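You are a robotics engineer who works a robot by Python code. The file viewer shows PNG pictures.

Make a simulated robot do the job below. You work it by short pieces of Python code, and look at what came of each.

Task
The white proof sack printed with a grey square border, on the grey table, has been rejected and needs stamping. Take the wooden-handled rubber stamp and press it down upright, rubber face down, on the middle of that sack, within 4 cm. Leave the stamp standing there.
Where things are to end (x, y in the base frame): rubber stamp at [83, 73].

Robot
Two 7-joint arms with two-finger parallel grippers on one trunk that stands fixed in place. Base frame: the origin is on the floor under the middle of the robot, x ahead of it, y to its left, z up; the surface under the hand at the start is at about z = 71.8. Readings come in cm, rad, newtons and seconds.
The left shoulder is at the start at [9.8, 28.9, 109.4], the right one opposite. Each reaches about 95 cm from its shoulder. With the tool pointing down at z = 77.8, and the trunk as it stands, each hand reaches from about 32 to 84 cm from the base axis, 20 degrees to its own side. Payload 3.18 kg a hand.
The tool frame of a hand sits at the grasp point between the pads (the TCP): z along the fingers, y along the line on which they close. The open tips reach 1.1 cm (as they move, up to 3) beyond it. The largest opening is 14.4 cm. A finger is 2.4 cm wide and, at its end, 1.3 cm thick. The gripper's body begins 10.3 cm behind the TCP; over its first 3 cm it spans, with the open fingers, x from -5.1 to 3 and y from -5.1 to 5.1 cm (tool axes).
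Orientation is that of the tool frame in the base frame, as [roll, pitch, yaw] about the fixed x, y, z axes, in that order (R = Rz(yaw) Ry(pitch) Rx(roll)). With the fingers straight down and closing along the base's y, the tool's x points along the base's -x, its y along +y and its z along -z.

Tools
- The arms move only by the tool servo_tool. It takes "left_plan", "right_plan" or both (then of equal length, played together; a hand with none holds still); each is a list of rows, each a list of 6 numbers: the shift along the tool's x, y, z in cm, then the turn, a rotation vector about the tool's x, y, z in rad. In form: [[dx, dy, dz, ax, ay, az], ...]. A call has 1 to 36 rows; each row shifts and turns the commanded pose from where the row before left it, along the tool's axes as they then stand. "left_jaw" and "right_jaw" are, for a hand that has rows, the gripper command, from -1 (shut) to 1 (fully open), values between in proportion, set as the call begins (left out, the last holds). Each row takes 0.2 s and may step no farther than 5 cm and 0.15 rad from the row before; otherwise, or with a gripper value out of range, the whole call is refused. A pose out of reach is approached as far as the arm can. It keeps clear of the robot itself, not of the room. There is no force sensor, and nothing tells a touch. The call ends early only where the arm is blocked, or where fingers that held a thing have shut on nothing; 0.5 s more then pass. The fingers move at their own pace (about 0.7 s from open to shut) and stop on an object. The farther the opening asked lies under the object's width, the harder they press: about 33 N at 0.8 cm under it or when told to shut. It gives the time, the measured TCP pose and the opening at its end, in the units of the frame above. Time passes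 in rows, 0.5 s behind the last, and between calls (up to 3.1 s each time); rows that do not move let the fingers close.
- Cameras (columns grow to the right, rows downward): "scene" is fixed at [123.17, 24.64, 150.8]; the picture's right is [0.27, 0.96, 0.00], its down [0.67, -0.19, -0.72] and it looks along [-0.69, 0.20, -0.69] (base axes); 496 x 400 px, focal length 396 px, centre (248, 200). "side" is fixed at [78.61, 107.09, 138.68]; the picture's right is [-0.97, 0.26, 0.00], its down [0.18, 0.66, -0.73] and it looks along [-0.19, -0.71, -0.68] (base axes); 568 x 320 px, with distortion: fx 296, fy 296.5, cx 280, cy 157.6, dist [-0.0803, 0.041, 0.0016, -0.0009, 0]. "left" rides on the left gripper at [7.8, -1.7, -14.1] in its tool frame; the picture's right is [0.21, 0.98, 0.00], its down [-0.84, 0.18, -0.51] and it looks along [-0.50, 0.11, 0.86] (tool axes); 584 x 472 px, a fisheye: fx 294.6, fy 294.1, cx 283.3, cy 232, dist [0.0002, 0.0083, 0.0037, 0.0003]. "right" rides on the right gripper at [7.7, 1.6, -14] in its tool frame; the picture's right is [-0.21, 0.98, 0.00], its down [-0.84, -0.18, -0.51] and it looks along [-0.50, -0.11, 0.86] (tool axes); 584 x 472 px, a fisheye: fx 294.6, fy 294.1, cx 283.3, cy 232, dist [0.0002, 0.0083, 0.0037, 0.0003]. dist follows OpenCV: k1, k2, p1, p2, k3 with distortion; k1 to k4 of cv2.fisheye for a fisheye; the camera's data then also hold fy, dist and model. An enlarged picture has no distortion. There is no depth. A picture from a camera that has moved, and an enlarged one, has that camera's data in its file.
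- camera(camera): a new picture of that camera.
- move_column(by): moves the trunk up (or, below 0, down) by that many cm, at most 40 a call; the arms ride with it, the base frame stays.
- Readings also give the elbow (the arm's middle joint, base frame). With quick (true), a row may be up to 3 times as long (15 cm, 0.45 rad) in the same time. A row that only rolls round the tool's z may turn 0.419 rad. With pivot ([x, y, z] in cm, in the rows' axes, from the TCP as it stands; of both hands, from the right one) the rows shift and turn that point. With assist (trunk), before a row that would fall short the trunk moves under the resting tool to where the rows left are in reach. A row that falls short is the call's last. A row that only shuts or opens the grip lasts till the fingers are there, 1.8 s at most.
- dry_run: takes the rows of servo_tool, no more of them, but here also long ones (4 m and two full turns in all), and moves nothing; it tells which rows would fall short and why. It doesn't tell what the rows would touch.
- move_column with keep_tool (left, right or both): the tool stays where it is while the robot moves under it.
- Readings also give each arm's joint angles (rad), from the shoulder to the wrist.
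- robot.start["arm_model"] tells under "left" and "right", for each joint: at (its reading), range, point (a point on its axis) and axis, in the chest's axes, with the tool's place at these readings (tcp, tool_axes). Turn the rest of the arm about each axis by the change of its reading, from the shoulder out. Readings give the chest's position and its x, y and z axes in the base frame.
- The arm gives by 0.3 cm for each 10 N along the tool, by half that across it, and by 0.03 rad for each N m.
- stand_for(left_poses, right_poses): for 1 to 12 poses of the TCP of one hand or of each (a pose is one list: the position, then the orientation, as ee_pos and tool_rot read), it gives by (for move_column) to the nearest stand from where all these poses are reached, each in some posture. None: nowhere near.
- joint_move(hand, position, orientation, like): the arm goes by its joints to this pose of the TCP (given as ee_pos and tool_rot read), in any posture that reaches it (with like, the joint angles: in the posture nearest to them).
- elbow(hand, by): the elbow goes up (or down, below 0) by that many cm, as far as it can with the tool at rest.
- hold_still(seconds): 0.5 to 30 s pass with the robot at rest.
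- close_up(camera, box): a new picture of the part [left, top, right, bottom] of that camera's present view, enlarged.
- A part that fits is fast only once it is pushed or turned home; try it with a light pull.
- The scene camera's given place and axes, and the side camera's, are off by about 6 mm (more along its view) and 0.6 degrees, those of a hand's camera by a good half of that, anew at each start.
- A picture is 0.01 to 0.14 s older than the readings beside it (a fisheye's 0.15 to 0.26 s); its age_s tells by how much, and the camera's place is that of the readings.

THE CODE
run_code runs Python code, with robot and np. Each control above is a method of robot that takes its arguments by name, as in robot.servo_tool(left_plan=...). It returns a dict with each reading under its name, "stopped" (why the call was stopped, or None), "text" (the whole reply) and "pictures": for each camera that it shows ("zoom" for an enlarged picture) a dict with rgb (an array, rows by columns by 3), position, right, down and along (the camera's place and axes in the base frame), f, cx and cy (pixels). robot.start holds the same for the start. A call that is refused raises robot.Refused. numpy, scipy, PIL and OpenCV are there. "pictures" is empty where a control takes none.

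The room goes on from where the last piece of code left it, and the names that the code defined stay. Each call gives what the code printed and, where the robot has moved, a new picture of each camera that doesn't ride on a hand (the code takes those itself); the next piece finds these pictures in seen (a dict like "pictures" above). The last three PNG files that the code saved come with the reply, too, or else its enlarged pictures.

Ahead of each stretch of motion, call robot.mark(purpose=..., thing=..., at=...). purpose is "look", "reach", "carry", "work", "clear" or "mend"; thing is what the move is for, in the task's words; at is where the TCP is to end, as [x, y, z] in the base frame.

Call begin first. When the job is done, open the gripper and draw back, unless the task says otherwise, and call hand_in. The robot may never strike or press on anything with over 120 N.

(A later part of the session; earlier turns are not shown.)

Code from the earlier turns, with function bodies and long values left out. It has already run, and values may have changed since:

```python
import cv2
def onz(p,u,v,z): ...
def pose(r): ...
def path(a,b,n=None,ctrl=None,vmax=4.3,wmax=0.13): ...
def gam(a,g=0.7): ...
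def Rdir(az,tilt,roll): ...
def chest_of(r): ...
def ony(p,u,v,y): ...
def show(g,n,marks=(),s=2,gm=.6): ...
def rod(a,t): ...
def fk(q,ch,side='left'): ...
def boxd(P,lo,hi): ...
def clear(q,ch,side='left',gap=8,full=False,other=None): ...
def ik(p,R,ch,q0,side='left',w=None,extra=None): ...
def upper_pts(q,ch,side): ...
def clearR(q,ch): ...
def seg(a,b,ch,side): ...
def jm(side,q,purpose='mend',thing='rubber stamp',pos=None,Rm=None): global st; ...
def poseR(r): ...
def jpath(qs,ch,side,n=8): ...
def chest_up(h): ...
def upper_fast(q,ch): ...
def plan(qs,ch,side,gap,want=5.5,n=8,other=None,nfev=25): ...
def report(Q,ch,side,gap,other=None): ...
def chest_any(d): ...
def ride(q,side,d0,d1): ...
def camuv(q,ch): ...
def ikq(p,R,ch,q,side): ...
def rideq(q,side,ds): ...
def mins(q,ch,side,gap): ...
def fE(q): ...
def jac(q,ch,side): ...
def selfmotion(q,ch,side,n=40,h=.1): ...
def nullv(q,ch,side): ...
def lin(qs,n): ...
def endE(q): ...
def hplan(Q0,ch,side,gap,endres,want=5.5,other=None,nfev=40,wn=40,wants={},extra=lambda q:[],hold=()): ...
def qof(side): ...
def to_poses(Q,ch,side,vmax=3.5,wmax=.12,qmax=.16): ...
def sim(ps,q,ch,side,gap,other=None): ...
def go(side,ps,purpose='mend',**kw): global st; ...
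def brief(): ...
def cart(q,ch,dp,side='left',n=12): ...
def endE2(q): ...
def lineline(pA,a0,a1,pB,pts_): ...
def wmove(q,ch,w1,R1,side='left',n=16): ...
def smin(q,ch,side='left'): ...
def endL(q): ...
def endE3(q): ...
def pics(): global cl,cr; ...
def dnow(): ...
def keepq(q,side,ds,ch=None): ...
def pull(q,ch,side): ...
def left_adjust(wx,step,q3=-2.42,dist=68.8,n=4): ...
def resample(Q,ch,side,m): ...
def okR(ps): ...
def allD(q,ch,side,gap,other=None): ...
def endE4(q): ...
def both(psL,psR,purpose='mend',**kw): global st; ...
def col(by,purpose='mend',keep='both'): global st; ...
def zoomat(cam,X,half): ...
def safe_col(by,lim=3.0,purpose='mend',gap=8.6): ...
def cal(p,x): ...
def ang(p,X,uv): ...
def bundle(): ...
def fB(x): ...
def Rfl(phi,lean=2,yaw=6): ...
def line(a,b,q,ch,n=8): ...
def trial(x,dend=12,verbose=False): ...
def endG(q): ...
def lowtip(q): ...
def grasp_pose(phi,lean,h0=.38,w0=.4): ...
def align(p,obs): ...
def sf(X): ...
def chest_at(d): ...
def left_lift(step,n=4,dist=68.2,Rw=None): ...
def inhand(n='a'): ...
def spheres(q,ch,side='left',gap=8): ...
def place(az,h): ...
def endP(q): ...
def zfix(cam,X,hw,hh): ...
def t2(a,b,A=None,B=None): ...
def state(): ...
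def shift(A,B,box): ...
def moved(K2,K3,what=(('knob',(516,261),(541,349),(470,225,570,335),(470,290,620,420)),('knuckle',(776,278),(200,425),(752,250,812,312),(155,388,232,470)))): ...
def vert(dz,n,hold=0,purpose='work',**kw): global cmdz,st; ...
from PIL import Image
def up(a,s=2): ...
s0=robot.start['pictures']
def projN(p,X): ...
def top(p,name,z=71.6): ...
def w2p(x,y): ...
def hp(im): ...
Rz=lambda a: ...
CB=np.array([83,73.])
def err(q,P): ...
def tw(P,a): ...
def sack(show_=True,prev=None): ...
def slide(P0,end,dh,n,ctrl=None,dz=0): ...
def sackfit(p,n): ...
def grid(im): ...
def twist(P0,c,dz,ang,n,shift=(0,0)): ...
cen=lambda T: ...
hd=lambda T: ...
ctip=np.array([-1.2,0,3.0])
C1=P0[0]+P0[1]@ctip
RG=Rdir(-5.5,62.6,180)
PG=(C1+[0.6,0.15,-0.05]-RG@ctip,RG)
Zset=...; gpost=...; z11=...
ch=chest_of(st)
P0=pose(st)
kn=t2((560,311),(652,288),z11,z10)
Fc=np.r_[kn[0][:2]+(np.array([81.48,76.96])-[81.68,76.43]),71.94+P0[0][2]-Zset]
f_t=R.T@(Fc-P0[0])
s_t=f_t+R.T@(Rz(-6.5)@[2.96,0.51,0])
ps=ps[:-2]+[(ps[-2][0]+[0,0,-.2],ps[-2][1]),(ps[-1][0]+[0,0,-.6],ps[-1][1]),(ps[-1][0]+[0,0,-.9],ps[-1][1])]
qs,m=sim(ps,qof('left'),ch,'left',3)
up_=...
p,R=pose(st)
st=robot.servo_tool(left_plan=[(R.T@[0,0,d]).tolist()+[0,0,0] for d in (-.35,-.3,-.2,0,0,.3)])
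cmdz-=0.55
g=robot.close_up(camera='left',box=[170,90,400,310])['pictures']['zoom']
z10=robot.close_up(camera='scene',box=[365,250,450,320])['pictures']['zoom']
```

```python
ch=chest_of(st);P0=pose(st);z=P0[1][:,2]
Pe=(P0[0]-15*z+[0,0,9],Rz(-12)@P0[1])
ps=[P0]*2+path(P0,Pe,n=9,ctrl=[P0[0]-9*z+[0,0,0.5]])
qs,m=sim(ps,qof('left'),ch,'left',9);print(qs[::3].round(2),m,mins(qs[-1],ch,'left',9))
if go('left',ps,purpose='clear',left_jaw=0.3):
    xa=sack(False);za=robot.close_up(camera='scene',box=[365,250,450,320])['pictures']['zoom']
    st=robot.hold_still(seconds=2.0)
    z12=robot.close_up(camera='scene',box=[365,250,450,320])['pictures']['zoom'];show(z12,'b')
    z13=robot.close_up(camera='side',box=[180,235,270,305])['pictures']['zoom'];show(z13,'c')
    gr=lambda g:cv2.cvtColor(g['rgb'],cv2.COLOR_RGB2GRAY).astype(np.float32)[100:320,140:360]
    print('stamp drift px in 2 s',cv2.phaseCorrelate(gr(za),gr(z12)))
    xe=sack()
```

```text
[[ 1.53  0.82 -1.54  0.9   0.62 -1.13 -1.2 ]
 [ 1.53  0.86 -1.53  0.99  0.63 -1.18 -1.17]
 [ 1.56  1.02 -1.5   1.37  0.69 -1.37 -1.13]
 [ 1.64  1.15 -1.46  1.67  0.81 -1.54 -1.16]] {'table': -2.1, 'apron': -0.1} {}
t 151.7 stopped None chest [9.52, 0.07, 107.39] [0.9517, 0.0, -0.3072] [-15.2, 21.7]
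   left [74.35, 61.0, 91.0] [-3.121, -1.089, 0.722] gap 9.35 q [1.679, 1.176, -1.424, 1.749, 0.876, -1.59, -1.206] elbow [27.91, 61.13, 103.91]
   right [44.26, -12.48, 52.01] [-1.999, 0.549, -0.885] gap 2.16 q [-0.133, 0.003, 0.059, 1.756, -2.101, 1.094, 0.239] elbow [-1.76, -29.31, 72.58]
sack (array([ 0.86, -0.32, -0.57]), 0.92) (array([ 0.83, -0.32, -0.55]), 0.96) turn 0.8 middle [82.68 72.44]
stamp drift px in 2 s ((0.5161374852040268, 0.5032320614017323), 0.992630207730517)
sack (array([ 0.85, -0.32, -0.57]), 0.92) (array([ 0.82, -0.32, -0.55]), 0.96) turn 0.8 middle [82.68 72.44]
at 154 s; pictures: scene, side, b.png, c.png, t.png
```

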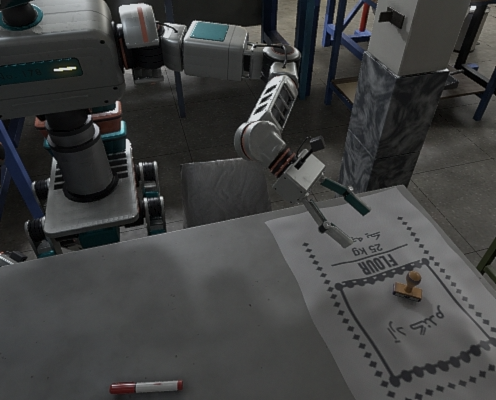

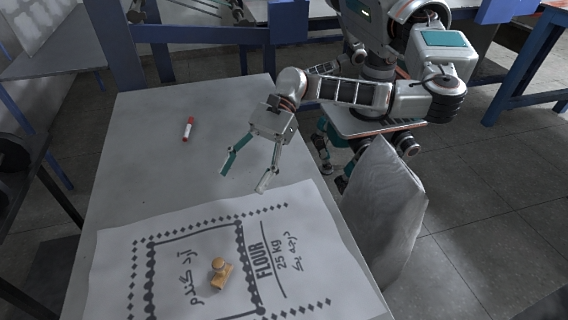

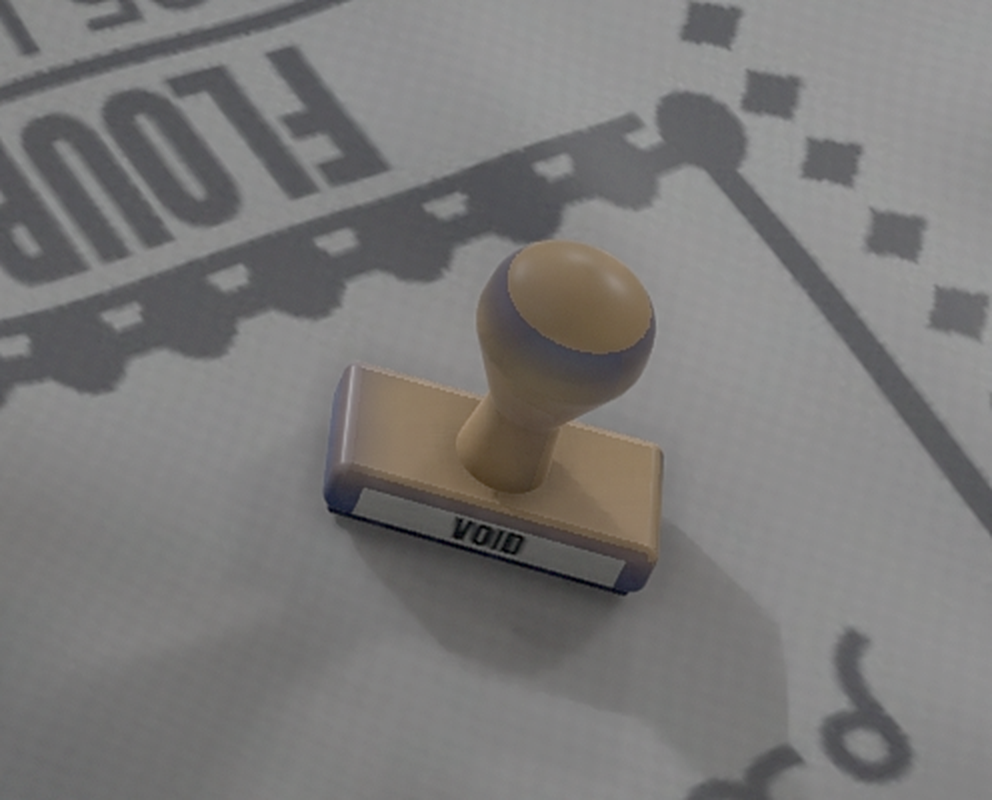

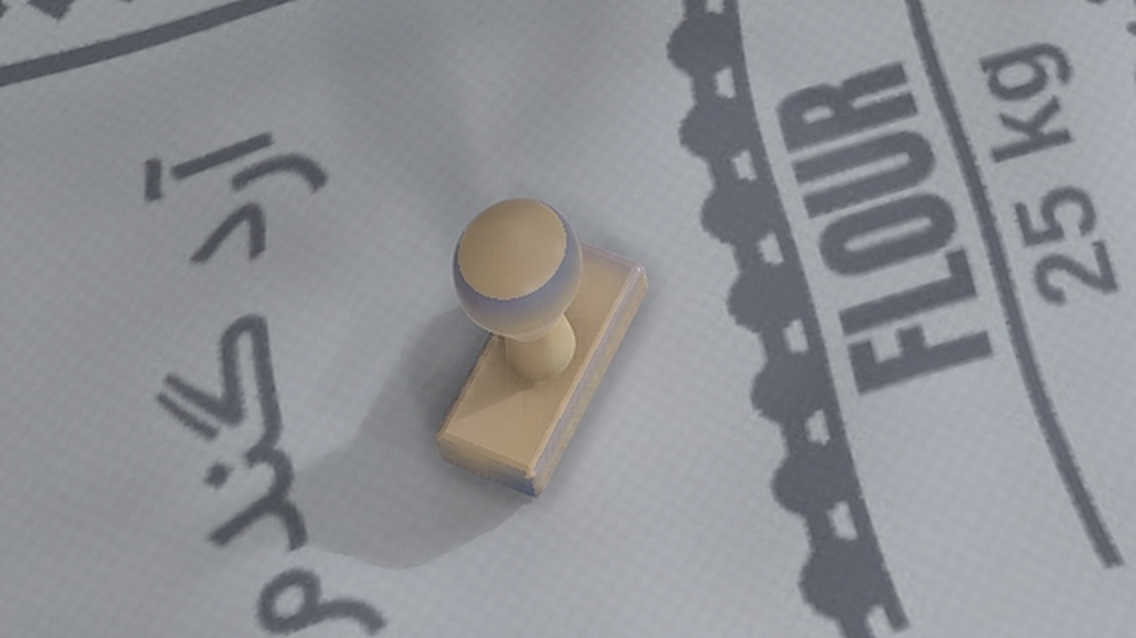

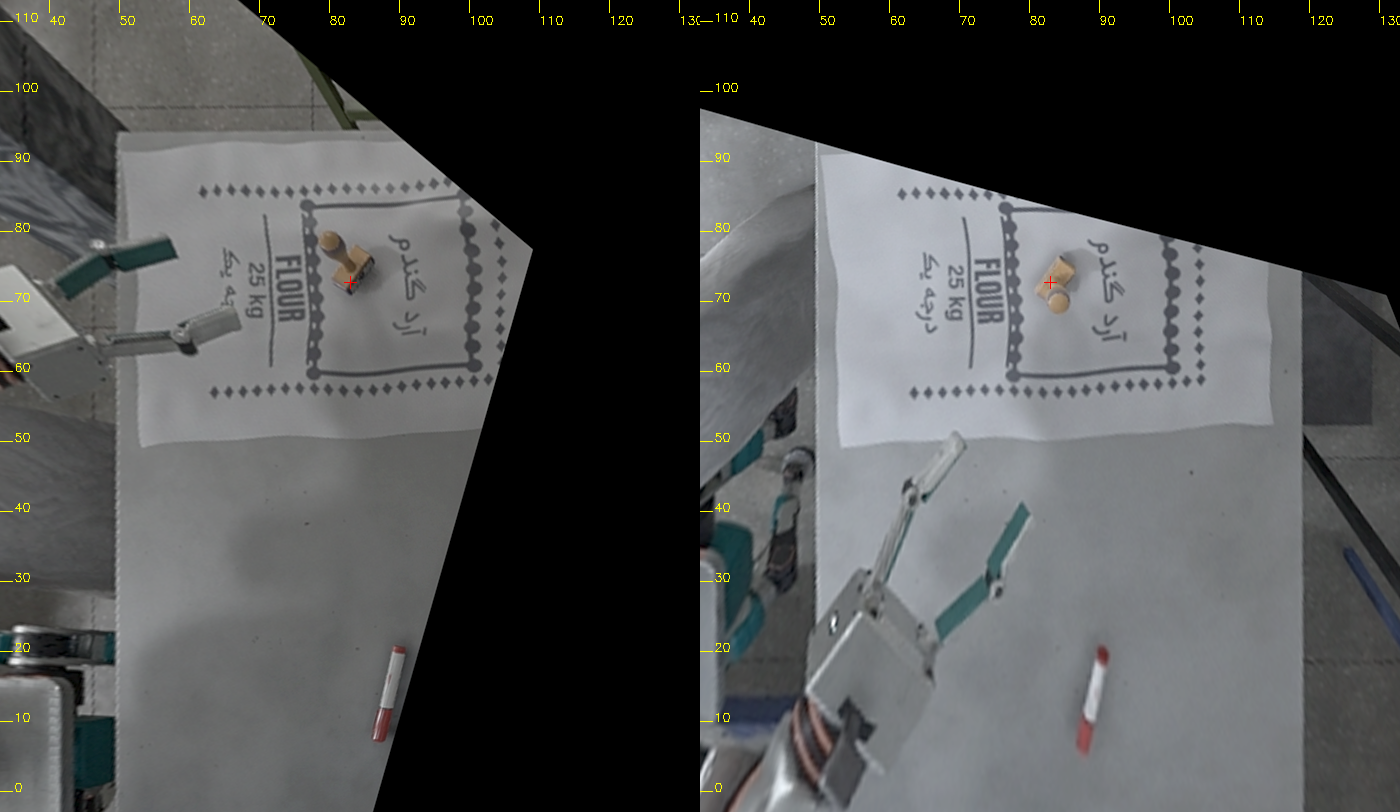

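```python
kn=t2((517,267),(567,320),z13,z12)[0];a=t2((438,435),(655,552),z13,z12)[0];b=t2((645,267),(352,365),z13,z12)[0];c=(a+b)/2
off=np.array([81.48,76.96])-[81.68,76.43];F=c[:2]+off
print('knob',kn,'block',c,'tilt',np.degrees(np.arctan2(np.linalg.norm((kn-c)[:2]),(kn-c)[2])).round(1))
print('stamp',F.round(2),'to target',np.linalg.norm(F-CB).round(2),'to middle',np.linalg.norm(F-CB-xe[1:]).round(2))
# middle from two opposite corners of the sack
m=(onz(seen['scene'],394,194,71.6)+onz(seen['side'],97,229,71.6))/2;print('corner middle',m.round(1),np.linalg.norm((c-m)[:2]).round(2))
for nm,g,px in (('start',s0['scene'],[(110,393),(183,375)]),('now',seen['scene'],[(110,389),(183,385)])):
    a,b=[onz(g,*p,72.6) for p in px];print('marker',nm,((a+b)/2).round(1),np.degrees(np.arctan2(*(b-a)[1::-1])).round(1))
```

```text
knob [83.69 73.87 77.79] block [83.68 73.81 73.19] tilt 0.7
stamp [83.48 74.34] to target 1.43 to middle 2.07
corner middle [83.9 70.6 71.6] 3.18
marker start [88.5 14.3 72.6] 88.2
marker now [89.1 14.2 72.6] 77.2
at 154 s; pictures: none, as the robot has not moved
```

```python
k1=robot.close_up(camera='scene',box=[360,170,430,226])['pictures']['zoom'];show(k1,'a',[[50.2,91.3,71.6],onz(seen['scene'],394,194,71.6)])
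k2=robot.close_up(camera='side',box=[70,210,140,250])['pictures']['zoom'];show(k2,'b',[[114.7,52.3,71.6]])
m=(np.array([50.2,91.3])+[114.7,52.3])/2;print(m,np.linalg.norm(c[:2]-m).round(2))
```

```text
[82.45 71.8 ] 2.36
at 154 s; pictures: a.png, b.png
```

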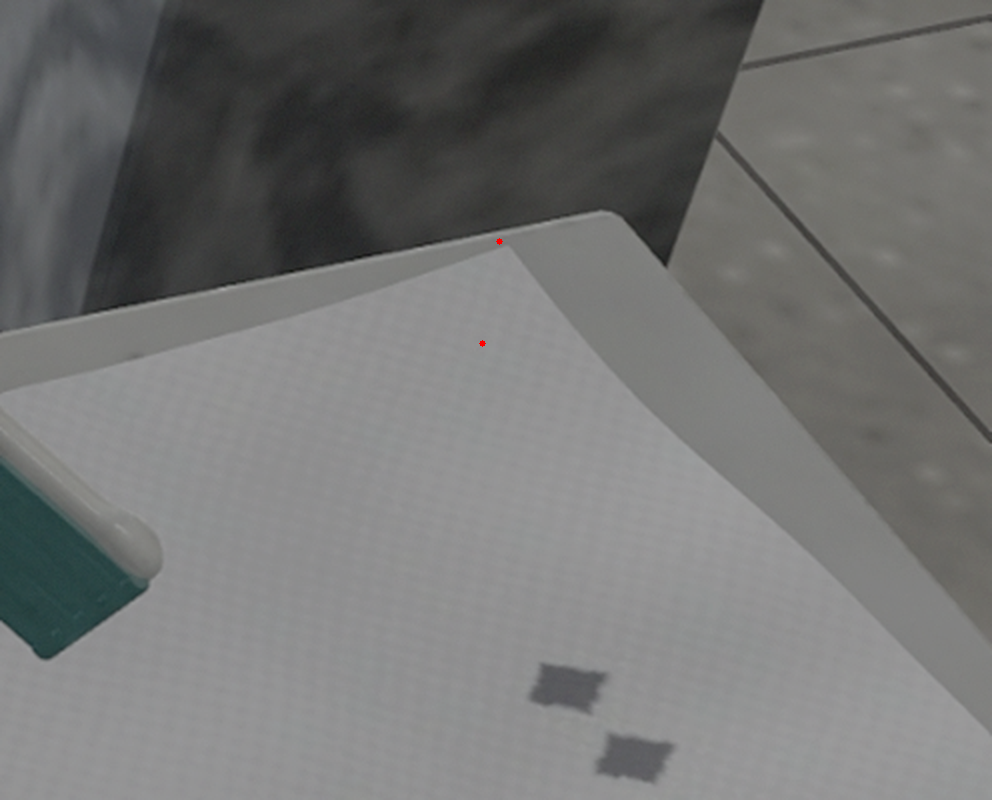

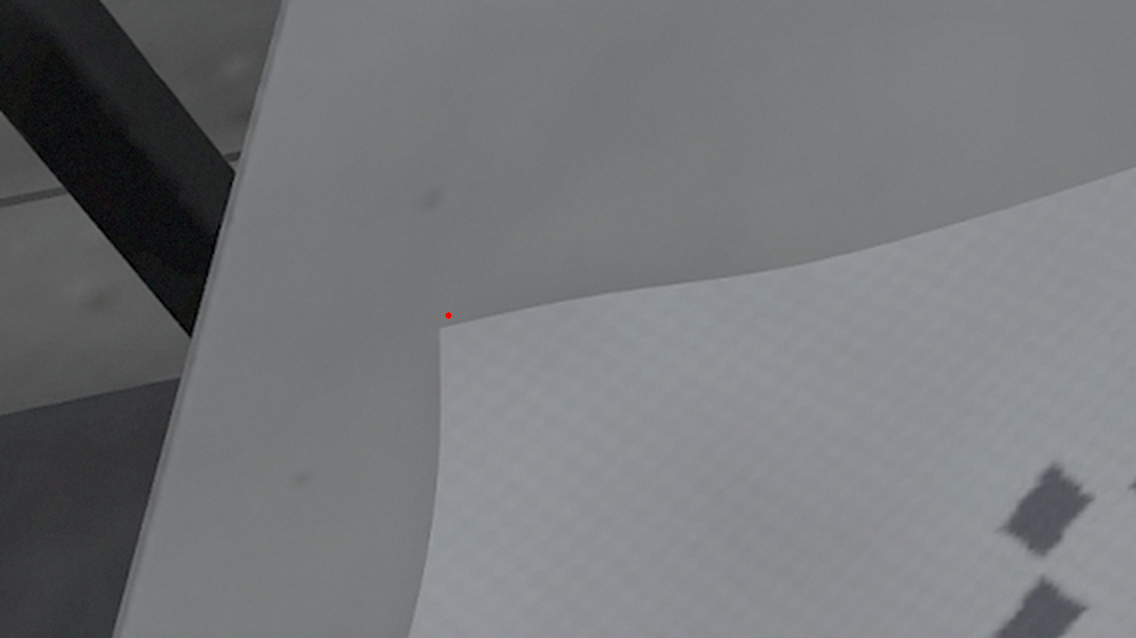

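Request:
hand_in()

```text
Handed in.
```

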